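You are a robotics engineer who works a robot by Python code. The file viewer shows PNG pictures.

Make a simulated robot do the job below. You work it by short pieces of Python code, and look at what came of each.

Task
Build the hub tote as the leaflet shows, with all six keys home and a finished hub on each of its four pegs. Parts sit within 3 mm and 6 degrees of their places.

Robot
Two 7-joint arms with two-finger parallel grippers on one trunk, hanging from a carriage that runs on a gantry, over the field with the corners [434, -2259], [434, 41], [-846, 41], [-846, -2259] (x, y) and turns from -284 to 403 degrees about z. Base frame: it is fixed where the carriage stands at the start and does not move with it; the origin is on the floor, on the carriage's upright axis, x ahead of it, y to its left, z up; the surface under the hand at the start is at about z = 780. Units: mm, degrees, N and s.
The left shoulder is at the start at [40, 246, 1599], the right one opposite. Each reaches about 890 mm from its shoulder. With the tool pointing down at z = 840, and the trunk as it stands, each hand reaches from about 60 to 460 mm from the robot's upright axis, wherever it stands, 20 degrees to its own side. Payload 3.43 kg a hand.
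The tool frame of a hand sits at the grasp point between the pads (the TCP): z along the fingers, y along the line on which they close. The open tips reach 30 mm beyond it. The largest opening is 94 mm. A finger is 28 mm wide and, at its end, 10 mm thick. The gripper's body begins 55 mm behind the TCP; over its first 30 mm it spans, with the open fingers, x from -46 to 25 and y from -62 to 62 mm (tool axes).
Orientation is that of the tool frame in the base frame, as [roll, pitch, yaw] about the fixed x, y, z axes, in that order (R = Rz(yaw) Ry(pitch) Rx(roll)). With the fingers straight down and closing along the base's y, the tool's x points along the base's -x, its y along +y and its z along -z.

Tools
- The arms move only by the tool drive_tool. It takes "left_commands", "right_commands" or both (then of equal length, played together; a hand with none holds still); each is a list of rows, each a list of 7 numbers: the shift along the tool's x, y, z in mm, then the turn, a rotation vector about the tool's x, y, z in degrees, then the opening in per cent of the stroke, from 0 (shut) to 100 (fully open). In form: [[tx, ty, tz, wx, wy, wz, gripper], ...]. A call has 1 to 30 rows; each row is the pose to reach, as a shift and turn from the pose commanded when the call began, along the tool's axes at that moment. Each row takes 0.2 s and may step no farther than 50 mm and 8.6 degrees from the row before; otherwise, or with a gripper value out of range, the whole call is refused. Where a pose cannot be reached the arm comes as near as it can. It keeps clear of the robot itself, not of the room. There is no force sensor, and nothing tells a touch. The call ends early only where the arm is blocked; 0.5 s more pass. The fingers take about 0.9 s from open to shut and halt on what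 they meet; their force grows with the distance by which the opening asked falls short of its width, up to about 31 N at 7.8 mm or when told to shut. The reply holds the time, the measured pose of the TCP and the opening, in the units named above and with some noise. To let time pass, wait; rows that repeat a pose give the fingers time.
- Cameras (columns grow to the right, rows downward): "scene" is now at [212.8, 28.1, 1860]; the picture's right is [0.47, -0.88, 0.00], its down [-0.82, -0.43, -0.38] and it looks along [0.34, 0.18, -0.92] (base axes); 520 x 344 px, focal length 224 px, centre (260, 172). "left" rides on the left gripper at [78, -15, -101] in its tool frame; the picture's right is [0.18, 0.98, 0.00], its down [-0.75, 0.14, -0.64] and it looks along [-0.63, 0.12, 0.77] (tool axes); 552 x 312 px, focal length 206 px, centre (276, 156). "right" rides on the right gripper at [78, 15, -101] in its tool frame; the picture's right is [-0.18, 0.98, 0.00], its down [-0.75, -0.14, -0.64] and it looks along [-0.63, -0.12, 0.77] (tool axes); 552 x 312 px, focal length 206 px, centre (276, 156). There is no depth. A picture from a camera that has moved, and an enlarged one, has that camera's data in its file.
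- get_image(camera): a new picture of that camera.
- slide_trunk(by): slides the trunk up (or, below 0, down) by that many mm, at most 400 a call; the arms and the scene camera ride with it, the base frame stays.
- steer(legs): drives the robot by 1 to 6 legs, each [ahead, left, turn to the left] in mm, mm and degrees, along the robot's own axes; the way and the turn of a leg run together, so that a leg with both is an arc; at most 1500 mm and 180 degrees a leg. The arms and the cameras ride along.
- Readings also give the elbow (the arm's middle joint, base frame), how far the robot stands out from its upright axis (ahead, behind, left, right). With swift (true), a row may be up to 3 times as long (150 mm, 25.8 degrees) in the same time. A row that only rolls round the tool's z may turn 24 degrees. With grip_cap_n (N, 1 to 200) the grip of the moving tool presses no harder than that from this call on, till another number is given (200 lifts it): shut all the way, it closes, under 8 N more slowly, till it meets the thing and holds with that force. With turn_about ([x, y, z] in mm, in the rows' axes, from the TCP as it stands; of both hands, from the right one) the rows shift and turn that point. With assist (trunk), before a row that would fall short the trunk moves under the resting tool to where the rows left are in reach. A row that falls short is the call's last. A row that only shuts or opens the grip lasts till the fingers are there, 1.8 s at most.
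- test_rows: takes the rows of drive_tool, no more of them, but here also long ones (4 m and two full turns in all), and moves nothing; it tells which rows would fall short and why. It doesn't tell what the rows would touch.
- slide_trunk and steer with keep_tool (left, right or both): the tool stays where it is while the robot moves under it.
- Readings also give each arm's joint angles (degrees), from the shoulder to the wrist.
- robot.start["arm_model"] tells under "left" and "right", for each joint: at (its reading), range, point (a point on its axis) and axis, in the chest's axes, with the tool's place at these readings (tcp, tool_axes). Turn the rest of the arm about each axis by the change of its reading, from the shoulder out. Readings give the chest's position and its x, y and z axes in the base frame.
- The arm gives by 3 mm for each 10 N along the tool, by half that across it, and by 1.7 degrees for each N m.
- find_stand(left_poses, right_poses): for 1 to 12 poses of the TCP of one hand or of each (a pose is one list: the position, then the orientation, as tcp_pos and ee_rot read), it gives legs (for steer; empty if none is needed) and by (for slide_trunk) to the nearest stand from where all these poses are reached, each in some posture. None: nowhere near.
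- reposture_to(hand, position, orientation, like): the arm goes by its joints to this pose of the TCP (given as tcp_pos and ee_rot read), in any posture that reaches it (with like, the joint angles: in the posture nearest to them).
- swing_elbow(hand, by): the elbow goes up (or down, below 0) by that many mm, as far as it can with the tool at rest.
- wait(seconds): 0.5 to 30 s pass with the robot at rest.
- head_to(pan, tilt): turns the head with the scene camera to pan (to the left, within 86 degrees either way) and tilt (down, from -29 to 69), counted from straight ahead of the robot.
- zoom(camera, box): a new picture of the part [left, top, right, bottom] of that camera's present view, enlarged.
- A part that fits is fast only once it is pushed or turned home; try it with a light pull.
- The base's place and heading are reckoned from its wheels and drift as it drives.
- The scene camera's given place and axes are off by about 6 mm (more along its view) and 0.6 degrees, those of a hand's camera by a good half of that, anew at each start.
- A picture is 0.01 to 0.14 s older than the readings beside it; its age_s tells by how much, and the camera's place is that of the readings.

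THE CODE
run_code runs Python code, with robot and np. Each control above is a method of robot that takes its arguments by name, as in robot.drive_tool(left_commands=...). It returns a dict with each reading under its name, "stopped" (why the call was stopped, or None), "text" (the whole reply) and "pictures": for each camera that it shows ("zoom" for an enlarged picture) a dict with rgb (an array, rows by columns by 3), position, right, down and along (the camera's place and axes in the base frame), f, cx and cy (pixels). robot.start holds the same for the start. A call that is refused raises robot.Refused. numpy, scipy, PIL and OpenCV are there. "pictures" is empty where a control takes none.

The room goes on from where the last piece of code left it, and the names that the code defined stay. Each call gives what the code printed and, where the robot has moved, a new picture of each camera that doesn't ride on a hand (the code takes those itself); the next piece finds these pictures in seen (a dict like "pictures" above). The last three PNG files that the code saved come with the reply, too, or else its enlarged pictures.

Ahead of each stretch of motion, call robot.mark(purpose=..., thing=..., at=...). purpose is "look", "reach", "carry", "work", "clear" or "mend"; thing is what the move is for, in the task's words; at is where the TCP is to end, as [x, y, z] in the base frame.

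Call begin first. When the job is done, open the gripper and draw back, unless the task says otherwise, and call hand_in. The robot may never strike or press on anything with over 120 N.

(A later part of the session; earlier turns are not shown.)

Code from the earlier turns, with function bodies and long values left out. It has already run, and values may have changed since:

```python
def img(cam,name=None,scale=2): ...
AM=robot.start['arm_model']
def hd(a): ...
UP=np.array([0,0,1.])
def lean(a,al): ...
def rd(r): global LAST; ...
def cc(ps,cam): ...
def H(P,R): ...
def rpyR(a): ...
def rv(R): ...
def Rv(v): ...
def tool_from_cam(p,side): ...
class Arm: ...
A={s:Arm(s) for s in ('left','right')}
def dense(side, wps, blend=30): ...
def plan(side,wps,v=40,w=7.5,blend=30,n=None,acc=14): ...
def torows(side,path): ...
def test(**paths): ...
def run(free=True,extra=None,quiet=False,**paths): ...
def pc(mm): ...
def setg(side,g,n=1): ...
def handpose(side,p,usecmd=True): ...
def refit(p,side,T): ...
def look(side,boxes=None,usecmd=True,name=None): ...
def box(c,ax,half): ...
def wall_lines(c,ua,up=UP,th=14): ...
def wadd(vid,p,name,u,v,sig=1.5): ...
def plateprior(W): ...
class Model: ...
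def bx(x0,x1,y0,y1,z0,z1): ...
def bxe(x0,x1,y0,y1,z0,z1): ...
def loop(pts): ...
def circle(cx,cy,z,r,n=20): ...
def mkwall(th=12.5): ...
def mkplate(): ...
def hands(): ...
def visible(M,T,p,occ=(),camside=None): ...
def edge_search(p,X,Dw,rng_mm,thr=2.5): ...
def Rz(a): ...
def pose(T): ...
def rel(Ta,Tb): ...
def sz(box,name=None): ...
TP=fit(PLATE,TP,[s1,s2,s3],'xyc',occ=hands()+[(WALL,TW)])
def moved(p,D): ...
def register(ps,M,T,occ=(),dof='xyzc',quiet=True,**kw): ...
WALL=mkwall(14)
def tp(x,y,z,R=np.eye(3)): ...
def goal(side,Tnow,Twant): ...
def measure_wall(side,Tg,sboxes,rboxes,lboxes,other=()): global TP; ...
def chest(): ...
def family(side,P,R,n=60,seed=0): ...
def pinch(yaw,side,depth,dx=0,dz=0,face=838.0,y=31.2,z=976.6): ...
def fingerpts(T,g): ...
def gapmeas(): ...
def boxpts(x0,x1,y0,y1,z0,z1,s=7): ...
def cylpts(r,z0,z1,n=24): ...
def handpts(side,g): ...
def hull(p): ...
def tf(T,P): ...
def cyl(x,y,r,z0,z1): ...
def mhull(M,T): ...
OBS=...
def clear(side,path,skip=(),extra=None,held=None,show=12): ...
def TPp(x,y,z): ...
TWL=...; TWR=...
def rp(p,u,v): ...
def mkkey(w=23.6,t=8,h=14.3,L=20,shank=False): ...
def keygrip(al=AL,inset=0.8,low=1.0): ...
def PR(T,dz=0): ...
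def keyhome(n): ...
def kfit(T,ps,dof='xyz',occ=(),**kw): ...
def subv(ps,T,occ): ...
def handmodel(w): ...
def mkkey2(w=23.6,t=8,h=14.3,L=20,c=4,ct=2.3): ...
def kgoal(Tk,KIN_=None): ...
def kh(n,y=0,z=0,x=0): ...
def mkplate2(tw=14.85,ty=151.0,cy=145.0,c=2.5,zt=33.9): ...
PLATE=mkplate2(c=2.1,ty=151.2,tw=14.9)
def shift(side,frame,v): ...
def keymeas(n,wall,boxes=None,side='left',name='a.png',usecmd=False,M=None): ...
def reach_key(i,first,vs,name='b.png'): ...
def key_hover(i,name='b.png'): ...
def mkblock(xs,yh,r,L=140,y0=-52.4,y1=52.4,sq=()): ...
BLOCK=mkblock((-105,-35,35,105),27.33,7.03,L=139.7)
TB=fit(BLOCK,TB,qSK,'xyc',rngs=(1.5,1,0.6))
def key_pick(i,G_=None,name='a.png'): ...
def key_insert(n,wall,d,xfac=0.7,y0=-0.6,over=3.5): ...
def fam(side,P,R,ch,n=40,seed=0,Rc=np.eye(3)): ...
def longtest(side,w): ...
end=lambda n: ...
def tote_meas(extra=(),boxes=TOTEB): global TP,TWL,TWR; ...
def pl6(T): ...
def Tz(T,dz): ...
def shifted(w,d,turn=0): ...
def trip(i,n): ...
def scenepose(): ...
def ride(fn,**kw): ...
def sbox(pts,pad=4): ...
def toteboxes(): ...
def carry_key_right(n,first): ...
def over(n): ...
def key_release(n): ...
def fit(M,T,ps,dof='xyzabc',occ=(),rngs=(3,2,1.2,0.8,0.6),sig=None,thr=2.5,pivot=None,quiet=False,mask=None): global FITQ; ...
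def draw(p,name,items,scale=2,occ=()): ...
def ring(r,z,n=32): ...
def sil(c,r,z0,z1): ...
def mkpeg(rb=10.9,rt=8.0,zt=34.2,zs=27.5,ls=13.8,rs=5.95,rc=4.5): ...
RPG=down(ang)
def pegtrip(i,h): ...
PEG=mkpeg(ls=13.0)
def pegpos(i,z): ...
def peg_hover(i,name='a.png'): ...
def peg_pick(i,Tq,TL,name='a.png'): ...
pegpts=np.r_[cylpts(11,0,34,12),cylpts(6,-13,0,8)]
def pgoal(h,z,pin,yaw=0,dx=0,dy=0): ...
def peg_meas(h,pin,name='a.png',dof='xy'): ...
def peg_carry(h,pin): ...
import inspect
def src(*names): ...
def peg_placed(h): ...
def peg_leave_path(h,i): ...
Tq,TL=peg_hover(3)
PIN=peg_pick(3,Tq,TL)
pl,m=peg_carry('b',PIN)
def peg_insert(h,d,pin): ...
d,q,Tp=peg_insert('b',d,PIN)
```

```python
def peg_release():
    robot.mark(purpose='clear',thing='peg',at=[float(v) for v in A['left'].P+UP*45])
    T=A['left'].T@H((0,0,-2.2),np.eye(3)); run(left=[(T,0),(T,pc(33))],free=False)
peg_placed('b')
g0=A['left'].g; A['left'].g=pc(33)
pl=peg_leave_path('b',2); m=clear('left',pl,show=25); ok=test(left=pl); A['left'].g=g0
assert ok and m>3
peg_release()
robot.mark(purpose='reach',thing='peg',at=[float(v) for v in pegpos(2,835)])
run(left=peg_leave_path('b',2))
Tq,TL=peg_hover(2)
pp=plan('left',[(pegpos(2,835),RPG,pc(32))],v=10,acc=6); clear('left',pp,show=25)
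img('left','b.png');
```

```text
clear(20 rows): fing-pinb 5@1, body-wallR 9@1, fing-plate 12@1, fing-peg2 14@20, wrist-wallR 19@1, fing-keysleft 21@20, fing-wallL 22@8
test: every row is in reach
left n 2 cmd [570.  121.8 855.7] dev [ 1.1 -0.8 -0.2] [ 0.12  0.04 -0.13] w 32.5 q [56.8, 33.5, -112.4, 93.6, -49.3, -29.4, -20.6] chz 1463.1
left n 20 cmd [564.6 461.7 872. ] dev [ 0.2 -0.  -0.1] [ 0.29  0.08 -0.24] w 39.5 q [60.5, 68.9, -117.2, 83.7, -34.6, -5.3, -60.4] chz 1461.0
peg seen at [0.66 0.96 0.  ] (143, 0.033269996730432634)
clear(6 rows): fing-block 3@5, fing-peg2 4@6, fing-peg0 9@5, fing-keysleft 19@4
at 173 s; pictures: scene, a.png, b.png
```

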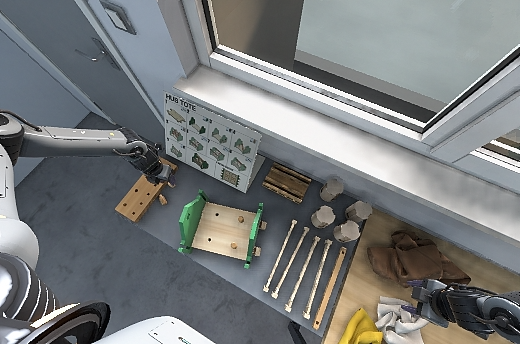

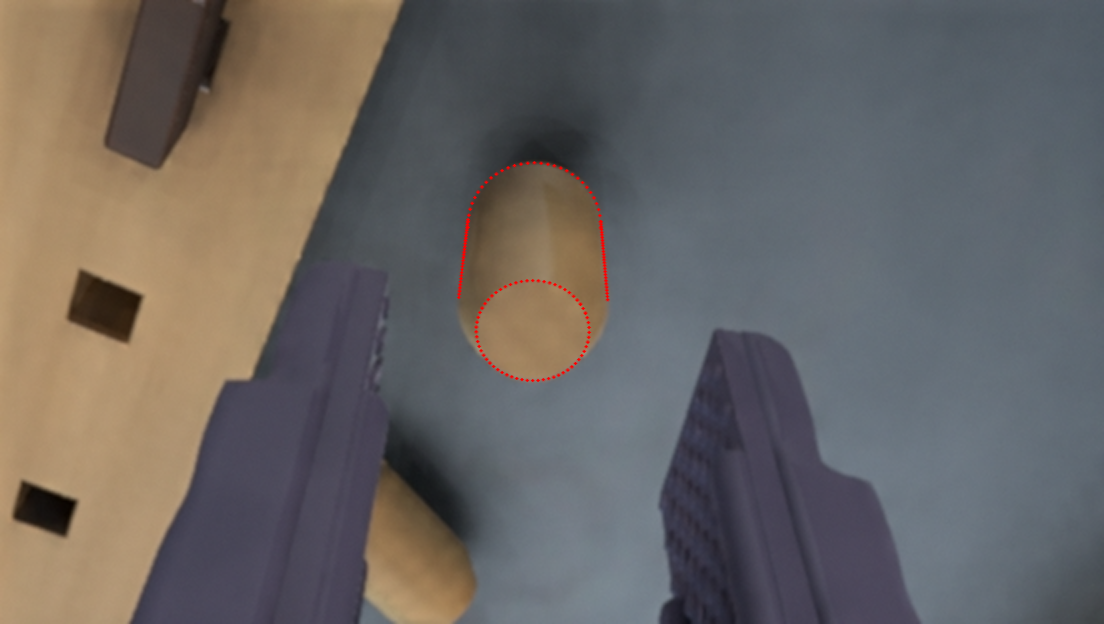

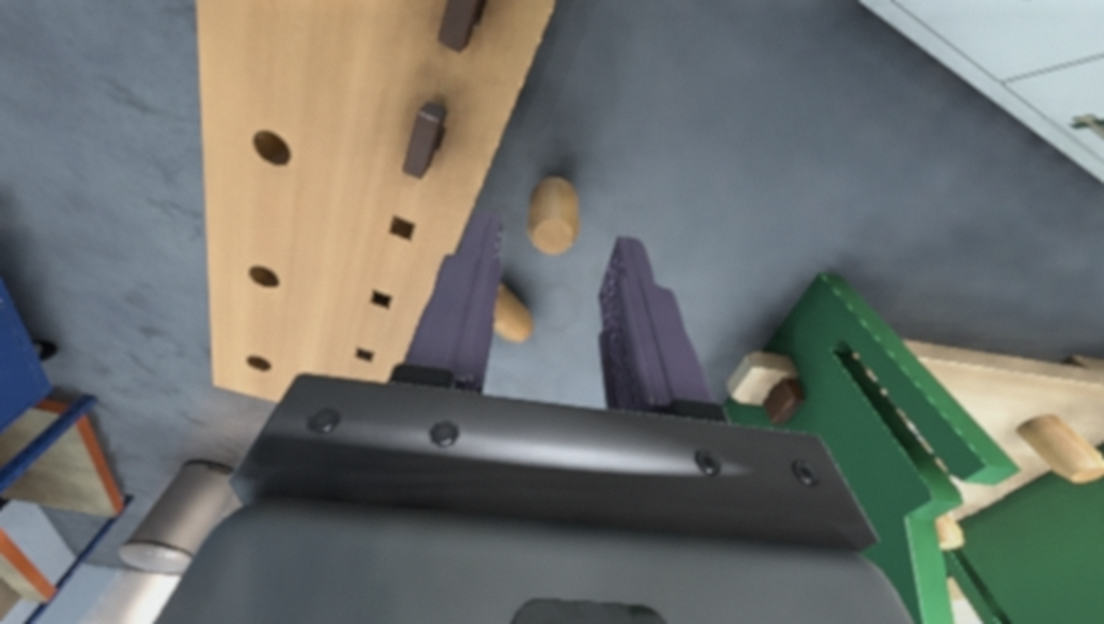

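```python
def peg_pick(i,Tq,TL,name='a.png',z=835,op=32):
    P=A['left'].P+np.array([Tq[0,3],Tq[1,3],z])-TL[:3,3]
    run(left=plan('left',[(P,RPG,pc(op))],v=10,acc=6),free=False)
    run(left=setg('left',0),free=False); assert 20<LAST['left_grip_width']<27
    zl,TL=look('left',[[225,70,335,170]]); q=cc(zl[1:],'left'); T=fit(PEG,H([TL[0,3],TL[1,3],793.3],RPG@np.diag([1,-1,-1])),q,'xyab',occ=hands(),rngs=(2,1.2,0.7,0.5),quiet=True,sig=[3,3,0.6,0.6])
    pin=np.linalg.inv(TL)@T; print('in hand',pin[:3,3].round(2),rv(T[:3,:3]@(RPG@np.diag([1,-1,-1])).T).round(2),FITQ); draw(q[0],name,[(PEG,T)],occ=hands()); OBS.pop('peg%d'%i); return pin
PIN=peg_pick(2,Tq,TL,z=839,op=31)
pl,m=peg_carry('d',PIN); ok=test(left=pl)
```

```text
left n 5 cmd [565.3 462.5 838.8] dev [-0.3  0.2 -0. ] [ 0.26  0.17 -0.24] w 31.8 q [56.0, 64.2, -117.2, 77.2, -30.7, -3.2, -60.2] chz 1461.0
left n 1 cmd [565.3 462.5 838.8] dev [-0.4  0.6  0.2] [ 0.26  0.17 -0.24] w 20.5 q [56.0, 64.2, -117.2, 77.2, -30.7, -3.2, -60.2] chz 1461.0
in hand [ 1.43 -0.46 45.54] [0.86 0.34 0.  ] (98, 0.06183600008173582)
clear(19 rows): body-wallL 8@18, fing-block 8@1, fing-peg0 12@1, held-wallL 15@12, fing-wallL 17@12, held-block 20@1, held-peg0 21@1
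test: every row is in reach
at 175 s; pictures: scene, a.png
```

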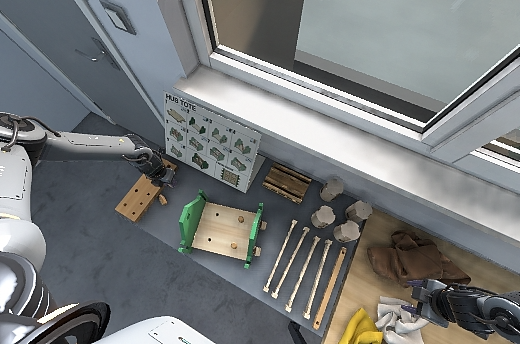

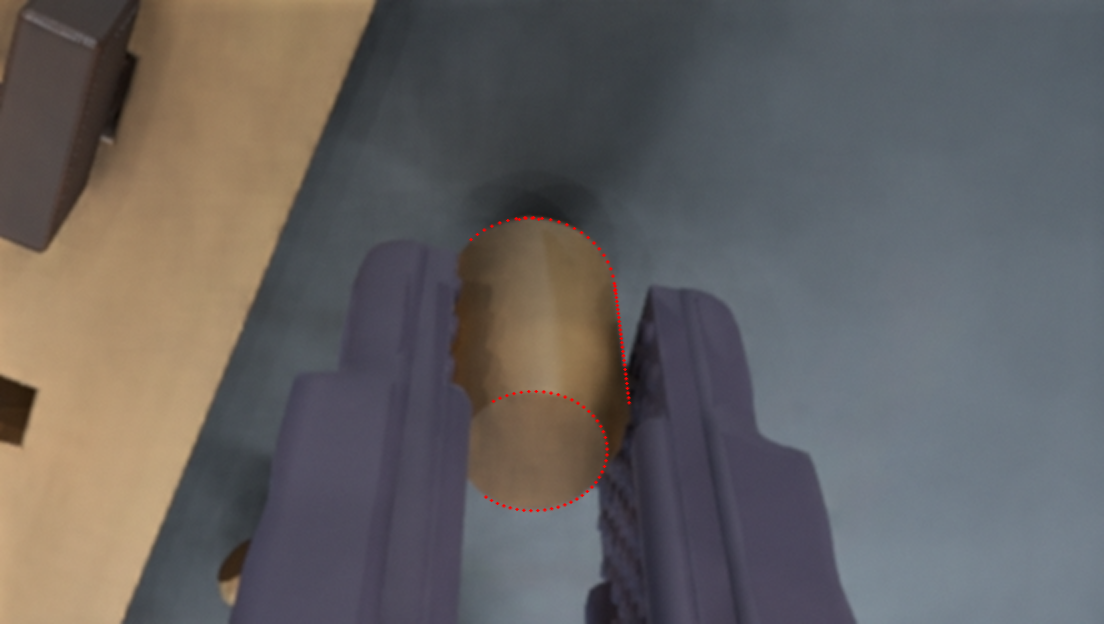

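```python
run(left=pl)
d,q,Tp=peg_meas('d',PIN)
```

```text
left n 19 cmd [542.2 218.3 875.3] dev [-0.2 -1.  -1.5] [0.28 0.09 0.27] w 20.5 q [57.1, 51.0, -113.5, 103.4, -43.7, -29.8, -31.4] chz 1461.6
plate seen [0.32 0.24 0.55] (416, 0.10765830293372286) peg in hand [-0.04  0.   -0.  ] peg vs hole [-0.88 -0.5  14.74] tilt [0.3 0.  0.2]
at 179 s; pictures: scene, a.png
```

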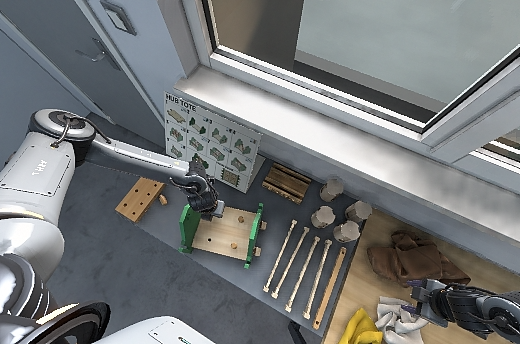

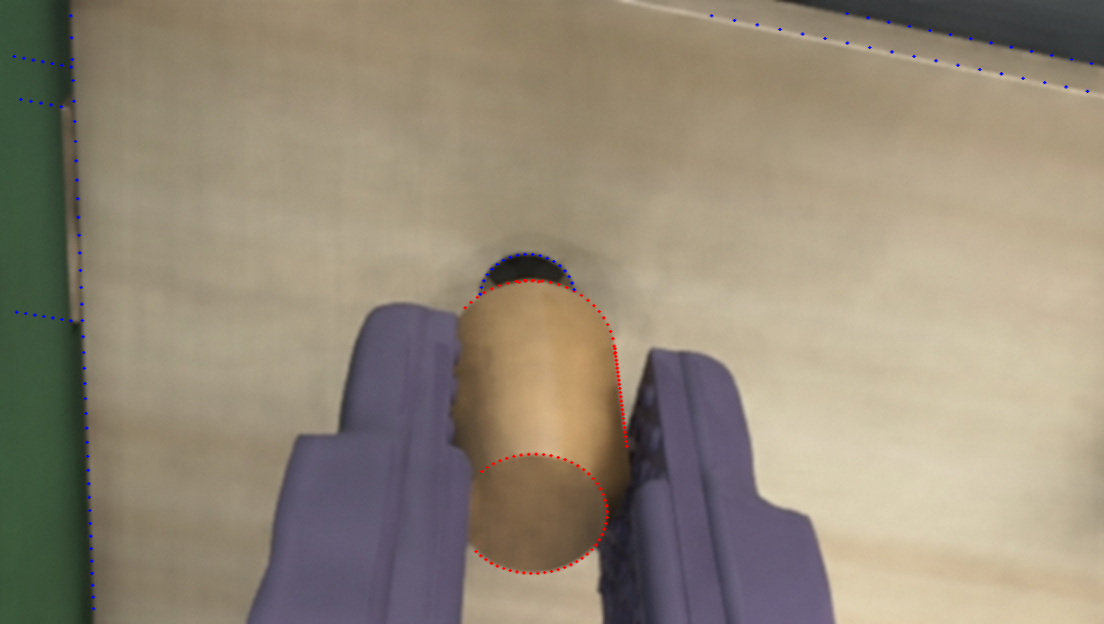

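```python
d,q,Tp=peg_insert('d',d,PIN)
s=sz(sbox(bx(450,540,420,510,780,805),2),'b.png')
```

```text
left n 3 cmd [542.8 218.8 867.5] dev [-0.1 -1.4  0.1] [0.26 0.08 0.25] w 20.5 q [56.6, 50.5, -113.6, 102.2, -42.9, -29.5, -32.1] chz 1461.6
went -6.2 of -7.7
Traceback (most recent call last):
  File "code115", line 1, in <module>
    d,q,Tp=peg_insert('d',d,PIN)
           ~~~~~~~~~~^^^^^^^^^^^
  File "code111", line 4, in peg_insert
    dz=LAST['left_tcp_pos'][2]-z0; print('went',round(dz,1),'of',round(-d[2]+7,1)); assert dz<-d[2]+7+1.3
                                                                                           ^^^^^^^^^^^^^^
AssertionError
at 180 s; pictures: scene
```

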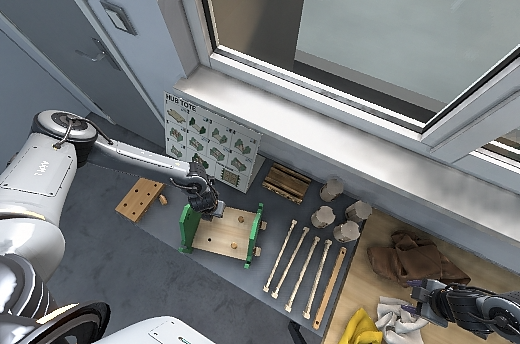

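```python
d,q,Tp=peg_meas('d',PIN)
```

```text
plate seen [ 0.54  0.09 -0.13] (370, 0.11217263075426101) peg in hand [-0.1  -0.03  0.  ] peg vs hole [-0.23 -0.07  8.69] tilt [ 0.3 -0.   0.2]
at 180 s; pictures: a.png
```

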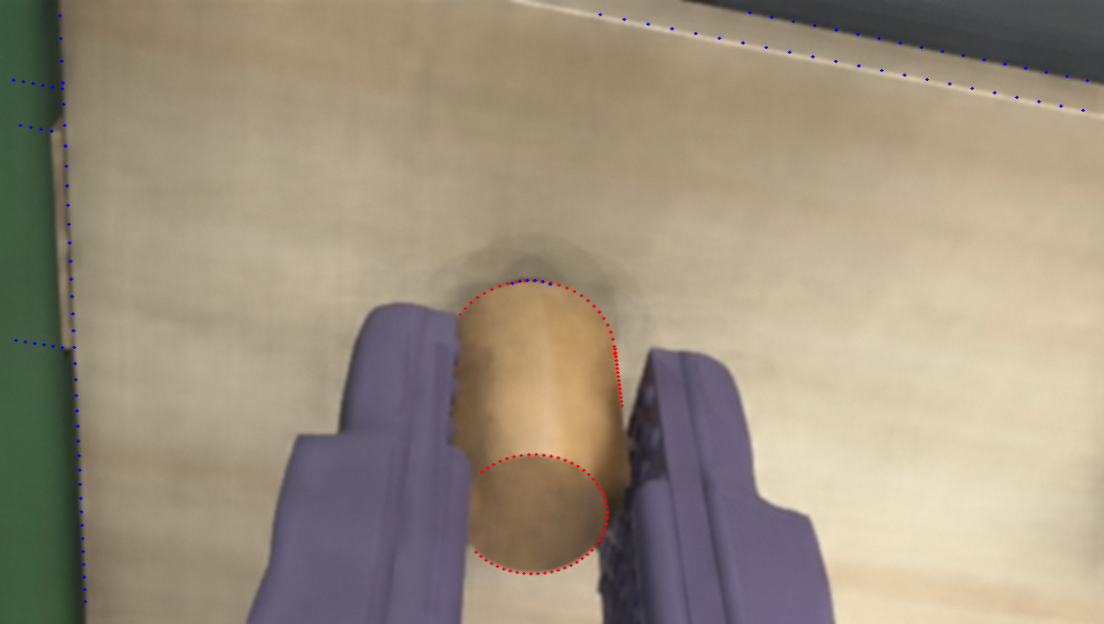

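```python
robot.mark(purpose='work',thing='peg',at=[float(v) for v in pgoal('d',0,PIN)[0]])
run(left=plan('left',[shift('left',TP,(0,0,-11.3))],v=5,acc=5),free=False)
d,q,Tp=peg_meas('d',PIN,dof='xyz')
s=sz(sbox(bx(450,540,420,510,780,805),2),'b.png')
```

```text
left n 4 cmd [542.8 218.8 856.2] dev [ 0.9 -0.2  3.8] [0.14 0.15 0.15] w 20.5 q [55.7, 49.7, -113.6, 100.6, -41.7, -29.1, -33.0] chz 1461.9
plate seen [ 0.76  0.13 -1.23] (359, 0.12918263868291957) peg in hand [-0.47 -0.14 -0.61] peg vs hole [-0.33 -0.17 -0.18] tilt [0.1 0.1 0.2]
at 181 s; pictures: scene, a.png, b.png
```

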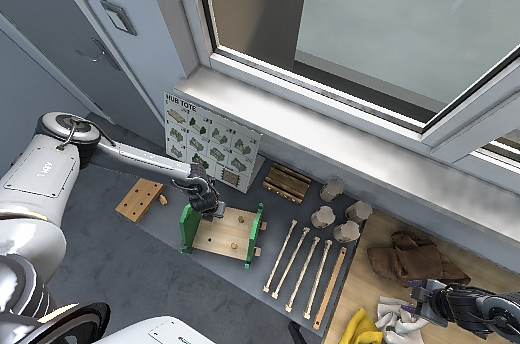

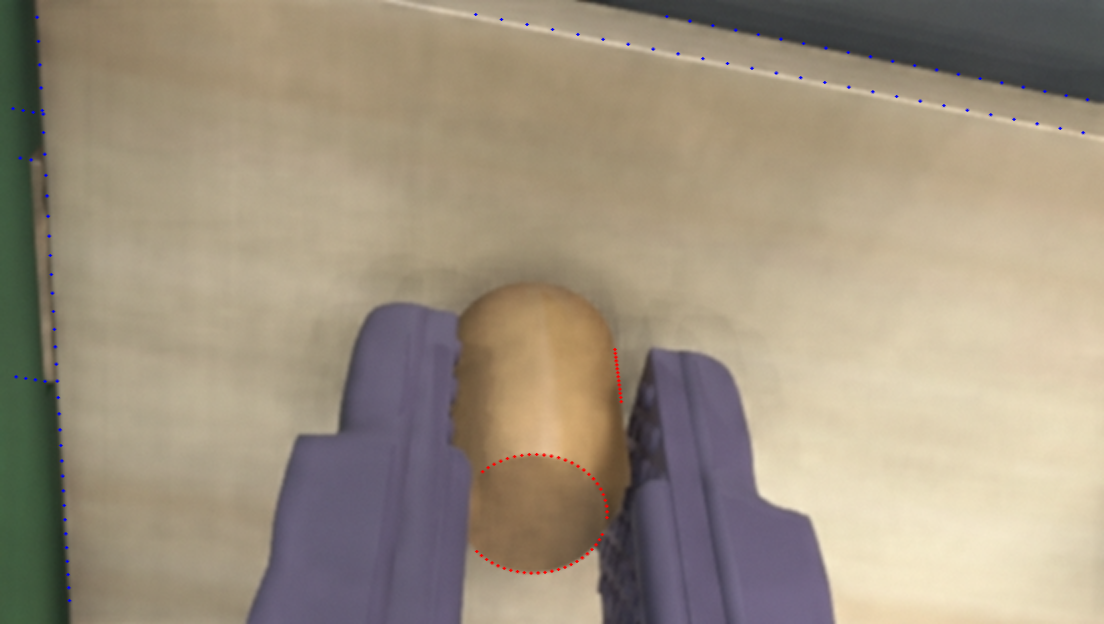

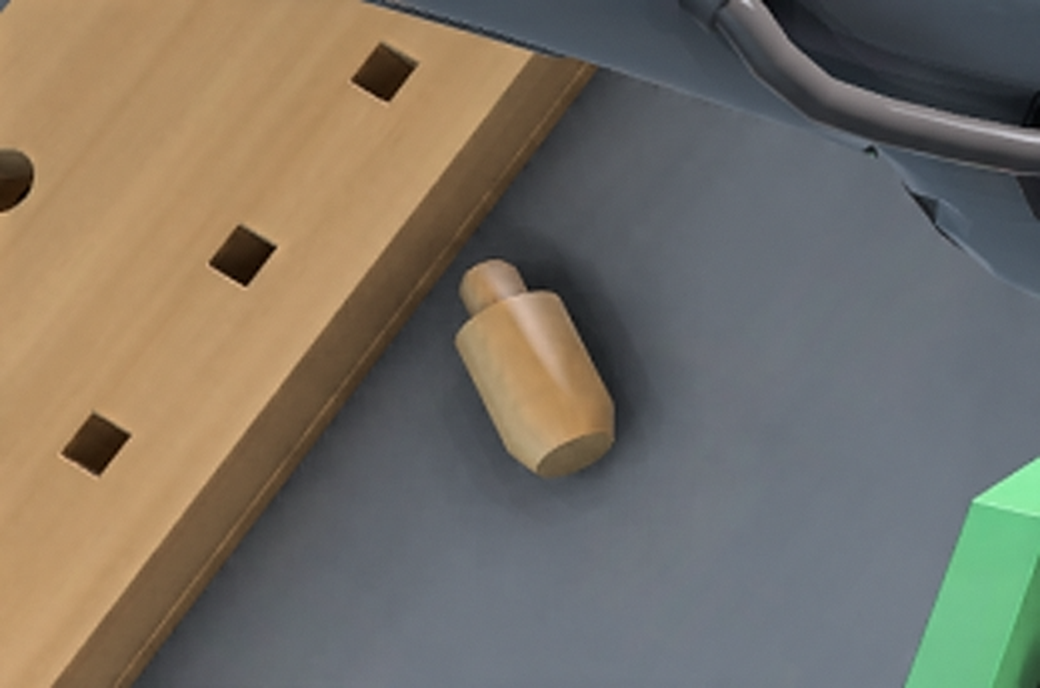

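```python
peg_placed('d')
def lieT(x,y,h): 
    z=hd(h); return H([x,y,790.9],np.stack([UP,np.cross(z,UP),z],1))
T0_=lieT(497,471,242)
draw(s,'a.png',[(PEG,T0_)])
Tb=fit(BLOCK,TB,[s],'xy',rngs=(3,2,1.2,0.7),quiet=False) if 'TB' in globals() else None
TP0=fit(PEG,T0_,[s],'yza',rngs=(6,4,3,2,1.2,0.7,0.5)); print(pose(TP0),np.degrees(np.arctan2(TP0[1,2],TP0[0,2]))%360)
draw(s,'b.png',[(PEG,TP0)])
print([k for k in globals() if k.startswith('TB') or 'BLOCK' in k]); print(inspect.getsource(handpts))
```

```text
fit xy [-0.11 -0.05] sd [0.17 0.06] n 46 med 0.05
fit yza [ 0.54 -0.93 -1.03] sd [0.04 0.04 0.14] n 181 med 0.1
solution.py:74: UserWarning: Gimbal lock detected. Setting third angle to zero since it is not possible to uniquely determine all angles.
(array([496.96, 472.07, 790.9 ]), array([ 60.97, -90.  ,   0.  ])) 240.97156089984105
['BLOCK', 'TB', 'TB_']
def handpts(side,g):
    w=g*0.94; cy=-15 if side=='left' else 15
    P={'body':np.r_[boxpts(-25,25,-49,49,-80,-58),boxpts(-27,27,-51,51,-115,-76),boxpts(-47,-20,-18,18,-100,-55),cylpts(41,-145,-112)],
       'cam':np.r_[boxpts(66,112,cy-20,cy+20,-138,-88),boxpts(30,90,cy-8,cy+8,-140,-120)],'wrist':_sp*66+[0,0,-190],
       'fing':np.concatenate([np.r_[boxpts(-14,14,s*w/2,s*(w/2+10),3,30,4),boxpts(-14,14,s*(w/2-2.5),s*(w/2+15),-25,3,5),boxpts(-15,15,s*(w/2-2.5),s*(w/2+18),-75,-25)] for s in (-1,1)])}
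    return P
at 181 s; pictures: a.png, b.png
```

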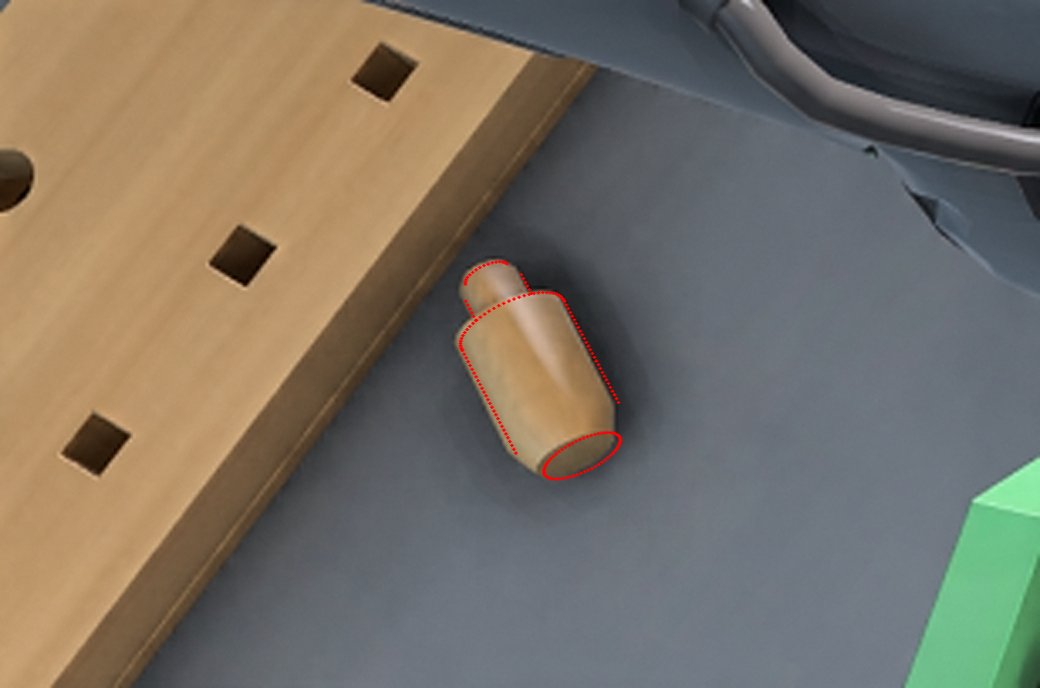

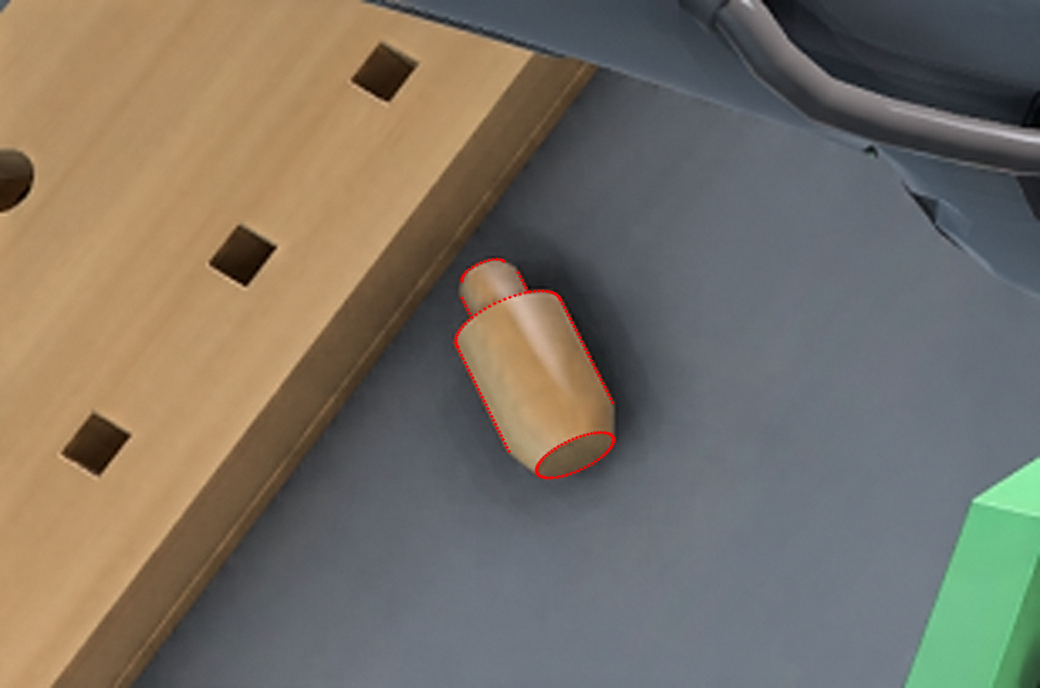

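```python
HP0=240.97
OBS['peg0']=mhull(PEG({'position':np.array([0,0,2000.])},TP0),TP0)
def liegrip(al,under,zc=1.8,low=1.6):
    R=lean(HP0,al) if under else lean(HP0-180,-al)
    a=np.radians(al); corner=TP0[:3,3]+hd(HP0)*(zc+28*np.cos(a)); corner[2]=780+low
    return H(corner-30*R[:,2]-(14 if under else -14)*R[:,0],R)
def at(side,T,g,**kw):
    a=A[side]; sv=(a.T0.copy(),a.D.copy(),a.g); a.T0=T@np.linalg.inv(a.D); a.g=g
    try: return clear(side,[(T,g)],**kw)
    finally: a.T0,a.D,a.g=sv
for al in (30,35,40):
    for under in (True,False):
        Tg=liegrip(al,under); print(al,under,Tg[:3,3].round(1),end=' '); at('left',Tg,pc(36),show=25,skip=['peg0'])
        pin=np.linalg.inv(Tg)@TP0
        for yaw in (180,210,0):
            Tp_=tp(-50,50,34,Rz(yaw+180))@np.linalg.inv(pin); z=Tp_[:3,2]
            print('    place: leans to',round(np.degrees(np.arctan2(-z[1],-z[0]))%360),end=' '); at('left',Tp_,pc(30),show=20)
```

```text
30 True [482.9 446.8 814.6] clear(1 rows): fing-bench 2@1, fing-block 12@1, cam-wallL 17@1, cam-keyL1 22@1, cam-plate 25@1
    place: leans to 15 clear(1 rows): body-pind -7@1, fing-plate 2@1, body-wallL 10@1, fing-pind 12@1, wrist-wallL 12@1, body-plate 16@1
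    place: leans to 45 clear(1 rows): fing-wallL -7@1, body-wallL -7@1, wrist-wallL -4@1, fing-plate 2@1, body-pind 2@1, cam-wallL 5@1, fing-pind 9@1, body-keyL2 9@1, body-plate 16@1, fing-keyL1 20@1
    place: leans to 195 clear(1 rows): fing-plate 2@1, body-wallL 12@1
30 False [482.9 446.8 814.6] clear(1 rows): fing-bench 2@1, fing-block 12@1
    place: leans to 15 clear(1 rows): fing-plate 2@1, body-pind 2@1, cam-plate 2@1, cam-bench 10@1, body-wallL 10@1, wrist-wallL 12@1, fing-pind 12@1
    place: leans to 45 clear(1 rows): fing-wallL -7@1, body-wallL -7@1, cam-wallL -7@1, wrist-wallL -5@1, cam-plate -3@1, cam-keyL2 1@1, fing-plate 2@1, body-pind 2@1, fing-pind 9@1, cam-bench 10@1, fing-keyL1 20@1
    place: leans to 195 clear(1 rows): fing-plate 2@1, body-wallL 12@1
35 True [482.2 445.4 814.2] clear(1 rows): fing-bench 2@1, fing-block 12@1, cam-wallL 12@1, cam-plate 14@1, wrist-wallL 16@1, cam-keyL1 17@1
    place: leans to 15 clear(1 rows): body-pind -6@1, fing-plate 2@1, body-wallL 10@1, fing-pind 16@1, wrist-wallL 19@1
    place: leans to 45 clear(1 rows): fing-wallL -7@1, body-wallL -7@1, wrist-wallL -6@1, fing-plate 2@1, cam-wallL 7@1, body-pind 9@1, fing-pind 13@1, body-keyL2 13@1
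    place: leans to 195 clear(1 rows): fing-plate 2@1, body-wallL 10@1
35 False [482.2 445.4 814.2] clear(1 rows): fing-bench 2@1, fing-block 12@1, wrist-wallL 16@1
    place: leans to 15 clear(1 rows): fing-plate 2@1, cam-plate 8@1, body-pind 9@1, body-wallL 10@1, wrist-wallL 12@1, fing-pind 16@1
    place: leans to 45 clear(1 rows): cam-wallL -7@1, fing-wallL -7@1, body-wallL -7@1, wrist-wallL -6@1, fing-plate 2@1, cam-plate 3@1, cam-keyL2 4@1, body-pind 9@1, fing-pind 13@1
    place: leans to 195 clear(1 rows): fing-plate 2@1, body-wallL 10@1
40 True [481.5 444.3 813.6] clear(1 rows): fing-bench 2@1, wrist-wallL 6@1, cam-plate 8@1, cam-keyL1 8@1, cam-wallL 9@1, fing-block 12@1
    place: leans to 15 clear(1 rows): body-pind -3@1, fing-plate 2@1, body-wallL 10@1
    place: leans to 45 clear(1 rows): body-wallL -7@1, fing-wallL -7@1, wrist-wallL -6@1, fing-plate 2@1, cam-wallL 12@1, body-pind 16@1, fing-pind 16@1, body-keyL2 16@1
    place: leans to 195 clear(1 rows): fing-plate 2@1, body-wallL 10@1
40 False [481.5 444.3 813.6] clear(1 rows): fing-bench 2@1, wrist-wallL 5@1, fing-block 12@1
    place: leans to 15 clear(1 rows): fing-plate 2@1, body-wallL 10@1, cam-plate 14@1, body-pind 16@1, wrist-wallL 19@1
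    place: leans to 45 clear(1 rows): body-wallL -7@1, fing-wallL -7@1, cam-wallL -6@1, wrist-wallL -5@1, fing-plate 2@1, cam-keyL2 7@1, cam-plate 10@1, body-pind 16@1, fing-pind 16@1
    place: leans to 195 clear(1 rows): fing-plate 2@1, body-wallL 10@1
at 181 s; pictures: none, as the robot has not moved
```

```python
def yawpath(P0,R0,P1,R1,n=3):
    return [(P0+(P1-P0)*k/n,Rv(rv(R1@R0.T)*k/n)@R0) for k in range(1,n+1)]
for under in (True,False):
    Tg=liegrip(35,under); pin=np.linalg.inv(Tg)@TP0
    for yaw in ((0,10,25) if under else (180,170,0)):
        Tp_=tp(-50,50,34,Rz(yaw+180))@np.linalg.inv(pin)
        w=[(TPp(55,60,240),RPG),(TPp(62,170,245),RPG)]+yawpath(TPp(62,170,245),RPG,Tg[:3,3]+UP*100,Tg[:3,:3])+[PR(Tg)]
        r1=longtest('left',w)
        w+=[PR(Tg,120)]+yawpath(Tg[:3,3]+UP*120,Tg[:3,:3],Tp_[:3,3]+UP*190,Tp_[:3,:3])+[PR(Tp_)]
        print(under,yaw,Tp_[:3,3].round(),'|',r1[:60],'|',longtest('left',w))
        print('   ',fam('left',Tp_[:3,3],Tp_[:3,:3],np.array(LAST['chest position']))[:2])
    print(fam('left',Tg[:3,3],Tg[:3,:3],np.array(LAST['chest position']))[:3])
print(AM['left']['range'])
```

```text
True 0 [424. 187. 844.] | left hand would fall short: row 5, 6 (row 5: joint 3, 7 at i | left hand would fall short: row 5, 6, 7, 8, 9, 10, 11 (row 5: joint 3, 7 at its end (1 is at the shoulder); short by 6.0 mm and 4.0 degrees; another posture of the arm reaches the last pose; with assist the robot looks for a place
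    [(array([ -44.,   17.,  -33.,   94.,   46.,    1., -156.]), array([  79.,  273., 1206.]), 16), (array([ -27.,   31.,  -64.,   89.,   70.,  -14., -142.]), array([ 163.,  341., 1183.]), 14)]
True 10 [426. 183. 844.] | left hand would fall short: row 5, 6 (row 5: joint 3, 7 at i | left hand would fall short: row 5, 6, 7, 8, 9, 10, 11 (row 5: joint 3, 7 at its end (1 is at the shoulder); short by 6.0 mm and 4.0 degrees; another posture of the arm reaches the last pose; with assist the robot looks for a place
    [(array([ -43.,    9.,  -31.,   92.,   51.,    0., -156.]), array([  78.,  231., 1197.]), 16), (array([ -47.,    1.,  -20.,   94.,   40.,    6., -163.]), array([  60.,  187., 1210.]), 9)]
True 25 [429. 178. 844.] | left hand would fall short: row 5, 6 (row 5: joint 3, 7 at i | left hand would fall short: row 5, 6, 7, 8, 9, 10, 11 (row 5: joint 3, 7 at its end (1 is at the shoulder); short by 6.0 mm and 4.0 degrees; another posture of the arm reaches the last pose; with assist the robot looks for a place
    [(array([ -40.,   -2.,  -27.,   89.,   59.,   -0., -156.]), array([  90.,  167., 1186.]), 16), (array([ -43.,   -7.,  -20.,   90.,   51.,    4., -161.]), array([  81.,  138., 1197.]), 11)]
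[(array([-20.,  55., -43.,  90.,  17., -53., 109.]), array([ 237.,  457., 1255.]), 46), (array([-23.,  52., -38.,  90.,  18., -53., 104.]), array([ 224.,  449., 1248.]), 43), (array([  4.,  63., -76.,  91.,   9., -56., 134.]), array([ 307.,  482., 1284.]), 38)]
False 180 [469. 199. 844.] | every row is in reach | every row is in reach
    [(array([  54.,   23., -125.,   56.,  -68.,   39.,  -46.]), array([ 537.,  302., 1258.]), 16), (array([  54.,   23., -125.,   56.,  -69.,   39.,  -46.]), array([ 537.,  302., 1257.]), 15)]
False 170 [470. 195. 844.] | every row is in reach | every row is in reach
    [(array([  54.,   17., -128.,   53.,  -73.,   37.,  -52.]), array([ 545.,  270., 1253.]), 11), (array([ 54., -12., 130.,  50.,  77.,  33.,  58.]), array([ 548.,  143., 1248.]), 7)]
False 0 [424. 187. 844.] | every row is in reach | every row is in reach
    [(array([-36.,  25., -49.,  92.,  60.,  -6.,  32.]), array([ 121.,  317., 1193.]), 24), (array([-33.,  27., -53.,  91.,  63.,  -8.,  34.]), array([ 133.,  326., 1190.]), 21)]
[(array([ 16.,  64., -91.,  91.,   6., -57., -37.]), array([ 335.,  484., 1293.]), 53), (array([-15.,  58., -50.,  91.,  15., -54., -65.]), array([ 254.,  466., 1263.]), 51), (array([ 21.,  64., -97.,  91.,   4., -57., -33.]), array([ 346.,  484., 1296.]), 50)]
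[[-66.0, 170.0], [-23.0, 147.0], [-147.0, 147.0], [2.0, 144.0], [-84.0, 84.0], [-115.0, 115.0], [-172.0, 172.0]]
at 181 s; pictures: scene
```

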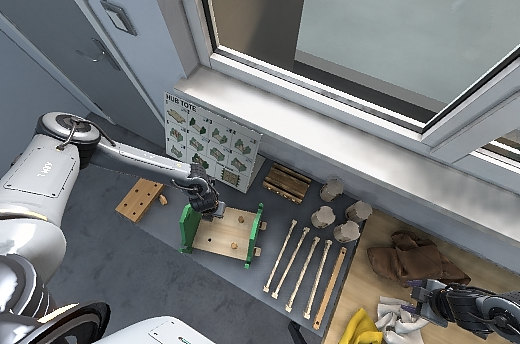

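```python
TG0=liegrip(35,False)
P=A['left'].P; Rg=TG0[:3,:3]; Rm=Rv(rv(Rg@RPG.T)*0.35)@RPG
w=[(P+UP*45,None,pc(33)),(TPp(55,62,240),RPG,pc(38)),(TPp(60,175,250),RPG),(TG0[:3,3]+[15,-5,150],Rv(rv(Rg@RPG.T)*0.85)@RPG),(TG0[:3,3]+UP*75,Rg),(TG0[:3,3]+UP*32,Rg)]
g0=A['left'].g; A['left'].g=pc(33)
pl=plan('left',w,v=[25,38,38,35,25,15],blend=[25,35,35,35,20,0],acc=10); m=clear('left',pl,show=25); ok=test(left=pl); A['left'].g=g0
assert ok and m>3
```

```text
clear(23 rows): fing-pind 5@1, body-wallL 8@3, fing-plate 15@1, fing-wallL 15@7, wrist-wallL 16@23, fing-block 18@23, fing-peg0 19@23
test: every row is in reach
at 181 s; pictures: scene
```

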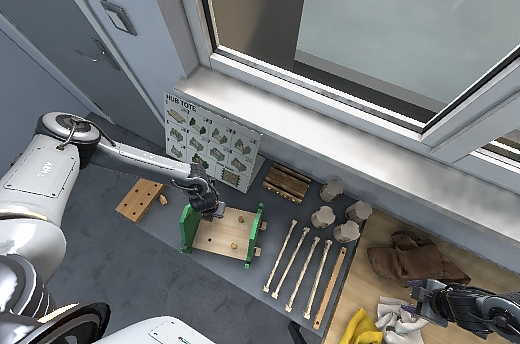

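```python
peg_release()
robot.mark(purpose='mend',thing='tipped peg',at=[float(v) for v in TG0[:3,3]])
pl=plan('left',w,v=[25,35,35,32,22,14],blend=[25,35,35,35,20,0],acc=10); run(left=pl)
zl,TL=look('left',[[200,50,350,170]]); q=cc(zl[1:],'left')
Tq=fit(PEG,TP0,q,'yza',occ=hands(),rngs=(3,2,1.2,0.7,0.5)); draw(q[0],'a.png',[(PEG,Tq)],occ=hands())
s=sz(sbox(bx(380,540,270,510,780,1000),2),'b.png')
```

```text
left n 2 cmd [542.8 218.9 858.4] dev [-0.7 -2.2 -0.3] [0.14 0.15 0.15] w 33.7 q [55.6, 49.7, -113.6, 100.4, -41.6, -29.1, -33.1] chz 1461.5
left n 24 cmd [482.2 445.4 846.2] dev [ 0.6 -0.8 -0.1] [-0.08 -0.14  0.12] w 37.7 q [44.0, 65.9, -122.8, 98.1, -3.5, -59.1, -17.3] chz 1461.7
fit yza [ 0.5  -0.59 -0.13] sd [0.06 0.04 0.21] n 157 med 0.12
at 187 s; pictures: scene, a.png, b.png
```

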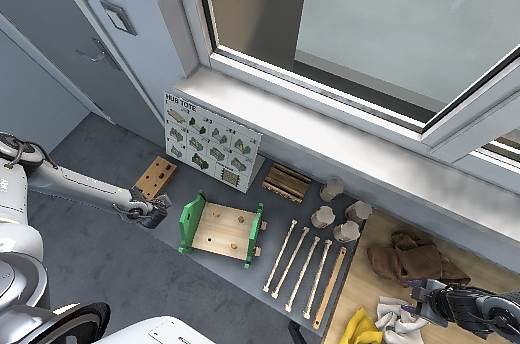

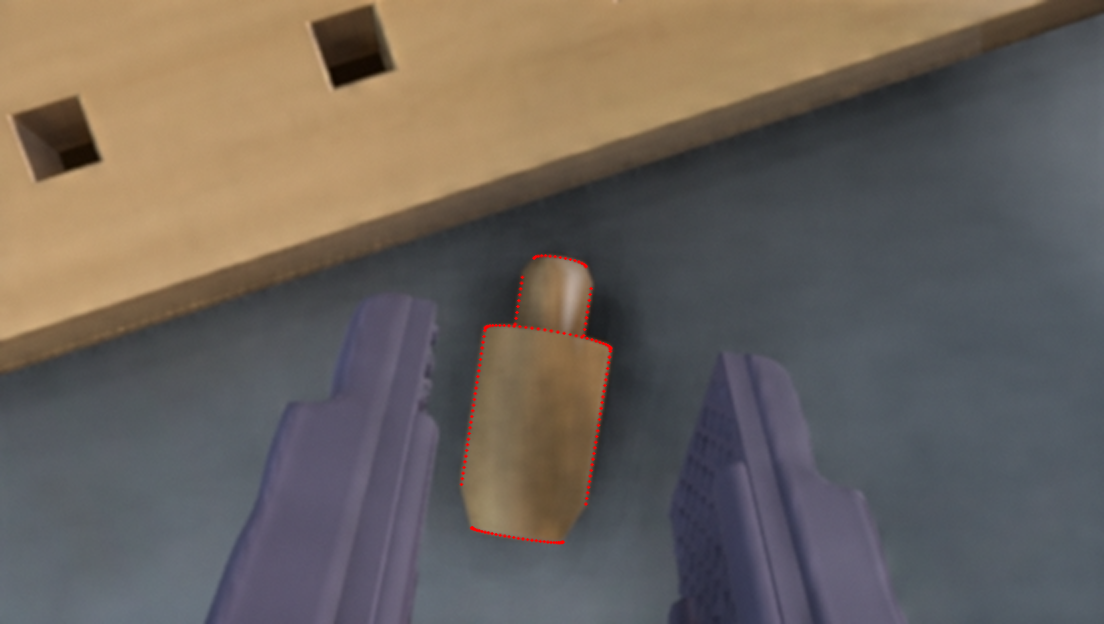

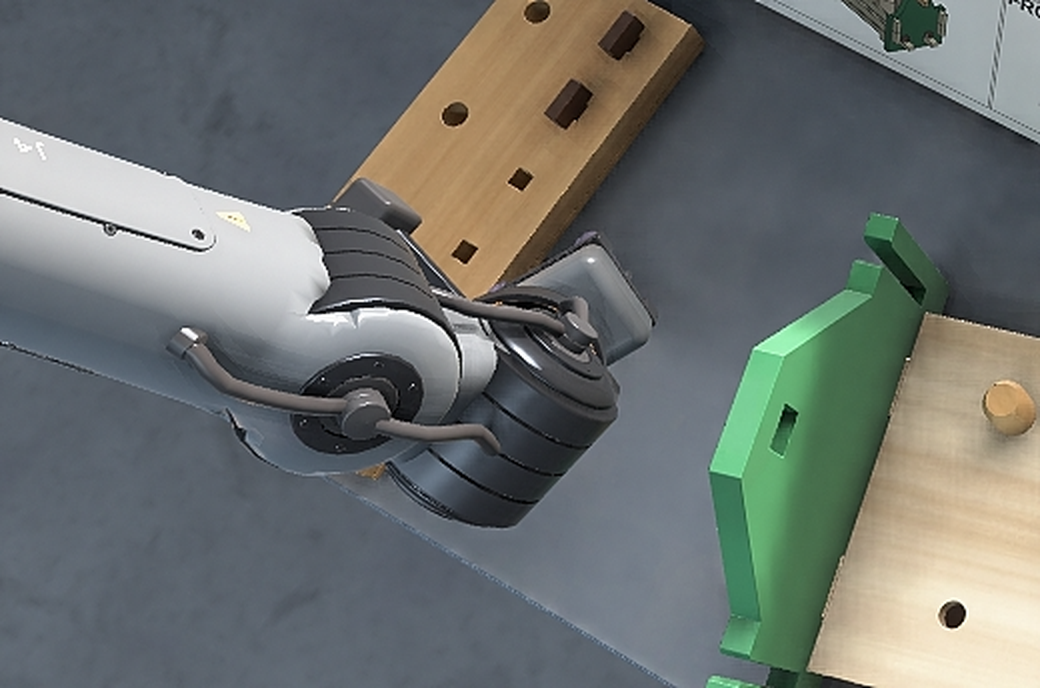

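```python
Tw=Tq@np.linalg.inv(TP0)@TG0; P=A['left'].P+Tw[:3,3]-TL[:3,3]; print(P,Tw[:3,3],LAST['left_tcp_pos'])
run(left=plan('left',[(P+UP*0.4,TG0[:3,:3],pc(31))],v=9,acc=6),free=False)
run(left=setg('left',0),free=False); assert 20<LAST['left_grip_width']<24
zl,TL=look('left',[[225,70,335,170]]); q=cc(zl[1:],'left')
Tq2=fit(PEG,Tq,q,'yza',occ=hands(),rngs=(2,1.2,0.7,0.5)); PIN=np.linalg.inv(TL)@Tq2; print(rel(np.linalg.inv(TG0)@TP0,PIN)); draw(q[0],'a.png',[(PEG,Tq2)],occ=hands())
```

```text
[481.54930212 446.44672254 813.92631576] [481.95670178 446.21780087 814.20463144] [482.8, 444.6, 846.1]
left n 6 cmd [481.5 446.4 814.3] dev [ 1.  -1.5 -0.2] [-0.08 -0.14  0.12] w 35.5 q [40.5, 60.9, -122.2, 90.9, -2.5, -56.9, -15.4] chz 1461.7
left n 1 cmd [481.5 446.4 814.3] dev [ 1.1 -1.5 -0.3] [-0.08 -0.14  0.12] w 20.5 q [40.4, 60.9, -122.2, 90.9, -2.5, -56.9, -15.4] chz 1461.7
fit yza [-0.33 -0.38  0.21] sd [0.07 0.04 0.39] n 95 med 0.07
(array([-0.06, -0.09, -0.58]), array([ 0.06, -0.  , -0.12]))
at 190 s; pictures: scene, a.png
```

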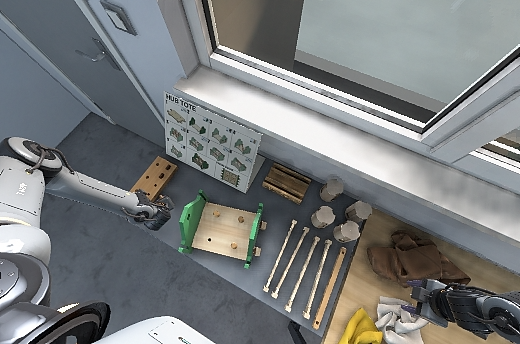

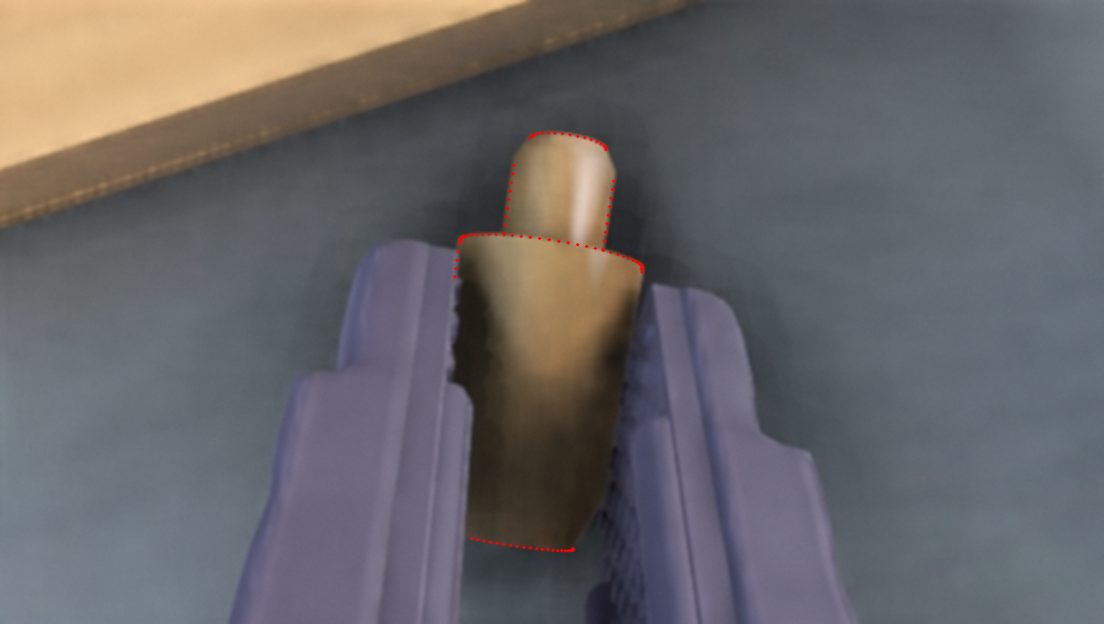

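```python
OBS.pop('peg0',None)
YC=190
Pf,Rf=pgoal('c',16,PIN,yaw=YC); R0=A['left'].R; P=A['left'].P
Ri=lambda f: Rv(rv(Rf@R0.T)*f)@R0
print(np.linalg.norm(rv(Rf@R0.T)))
w=[(P+UP*70,None),(P+[-15,-30,175],Ri(0.25)),(TPp(-80,175,245),Ri(0.6)),(TPp(-85,60,235),Ri(0.92)),pgoal('c',80,PIN,yaw=YC),(Pf,Rf)]
pl=plan('left',w,v=[22,35,35,35,30,18],blend=[25,35,35,35,25,0],acc=10); m=clear('left',pl,held=tf(PIN,pegpts),show=28,skip=[('bench','held'),('plate','held')]); ok=test(left=pl)
print(longtest('left',w+[pgoal('c',-3,PIN,yaw=YC)]))
```

```text
154.67580797189925
clear(32 rows): fing-bench 4@1, held-block 8@1, fing-block 15@1, wrist-wallL 17@1, fing-plate 18@32, body-wallL 23@31, held-wallL 23@23
test: every row is in reach
every row is in reach
at 190 s; pictures: scene
```

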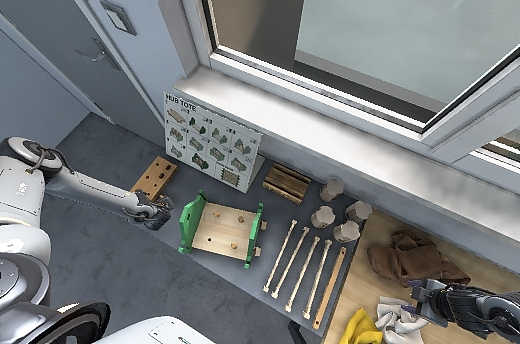

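```python
pl=plan('left',w,v=[25,38,38,38,32,18],blend=[25,35,35,35,25,0],acc=11,w=8.1); m=clear('left',pl,held=tf(PIN,pegpts),show=24,skip=[('bench','held'),('plate','held')]); assert len(pl)<=30 and test(left=pl)
robot.mark(purpose='carry',thing='peg',at=[float(v) for v in pgoal('c',0,PIN,yaw=YC)[0]])
run(left=pl)
zl,TL=look('left',[[225,60,335,160],[138,0,414,156]]); q=cc(zl[1:],'left')
draw(q[0],'a.png',[(PEG,TL@PIN),(PLATE,TP)],occ=hands())
s=sz(sbox(tf(TP,bx(-90,-10,10,90,34,80)),2)); draw(s,'b.png',[(PEG,TL@PIN),(PLATE,TP)],occ=hands())
draw(q[1],'c.png',[(PEG,TL@PIN),(PLATE,TP),(WALL,TWL),(WALL,TWR)],occ=hands());
```

```text
clear(30 rows): fing-bench 4@1, held-block 8@1, fing-block 15@1, wrist-wallL 17@1, fing-plate 18@30, body-wallL 23@29, held-wallL 24@22
test: every row is in reach
left n 30 cmd [425.8 183.1 860.9] dev [-1.  -0.1  0.1] [ 0.11  0.17 -0.08] w 20.5 q [-38.2, 17.8, -43.5, 93.8, 63.2, -7.3, 28.3] chz 1464.2
at 196 s; pictures: scene, a.png, b.png, c.png
```

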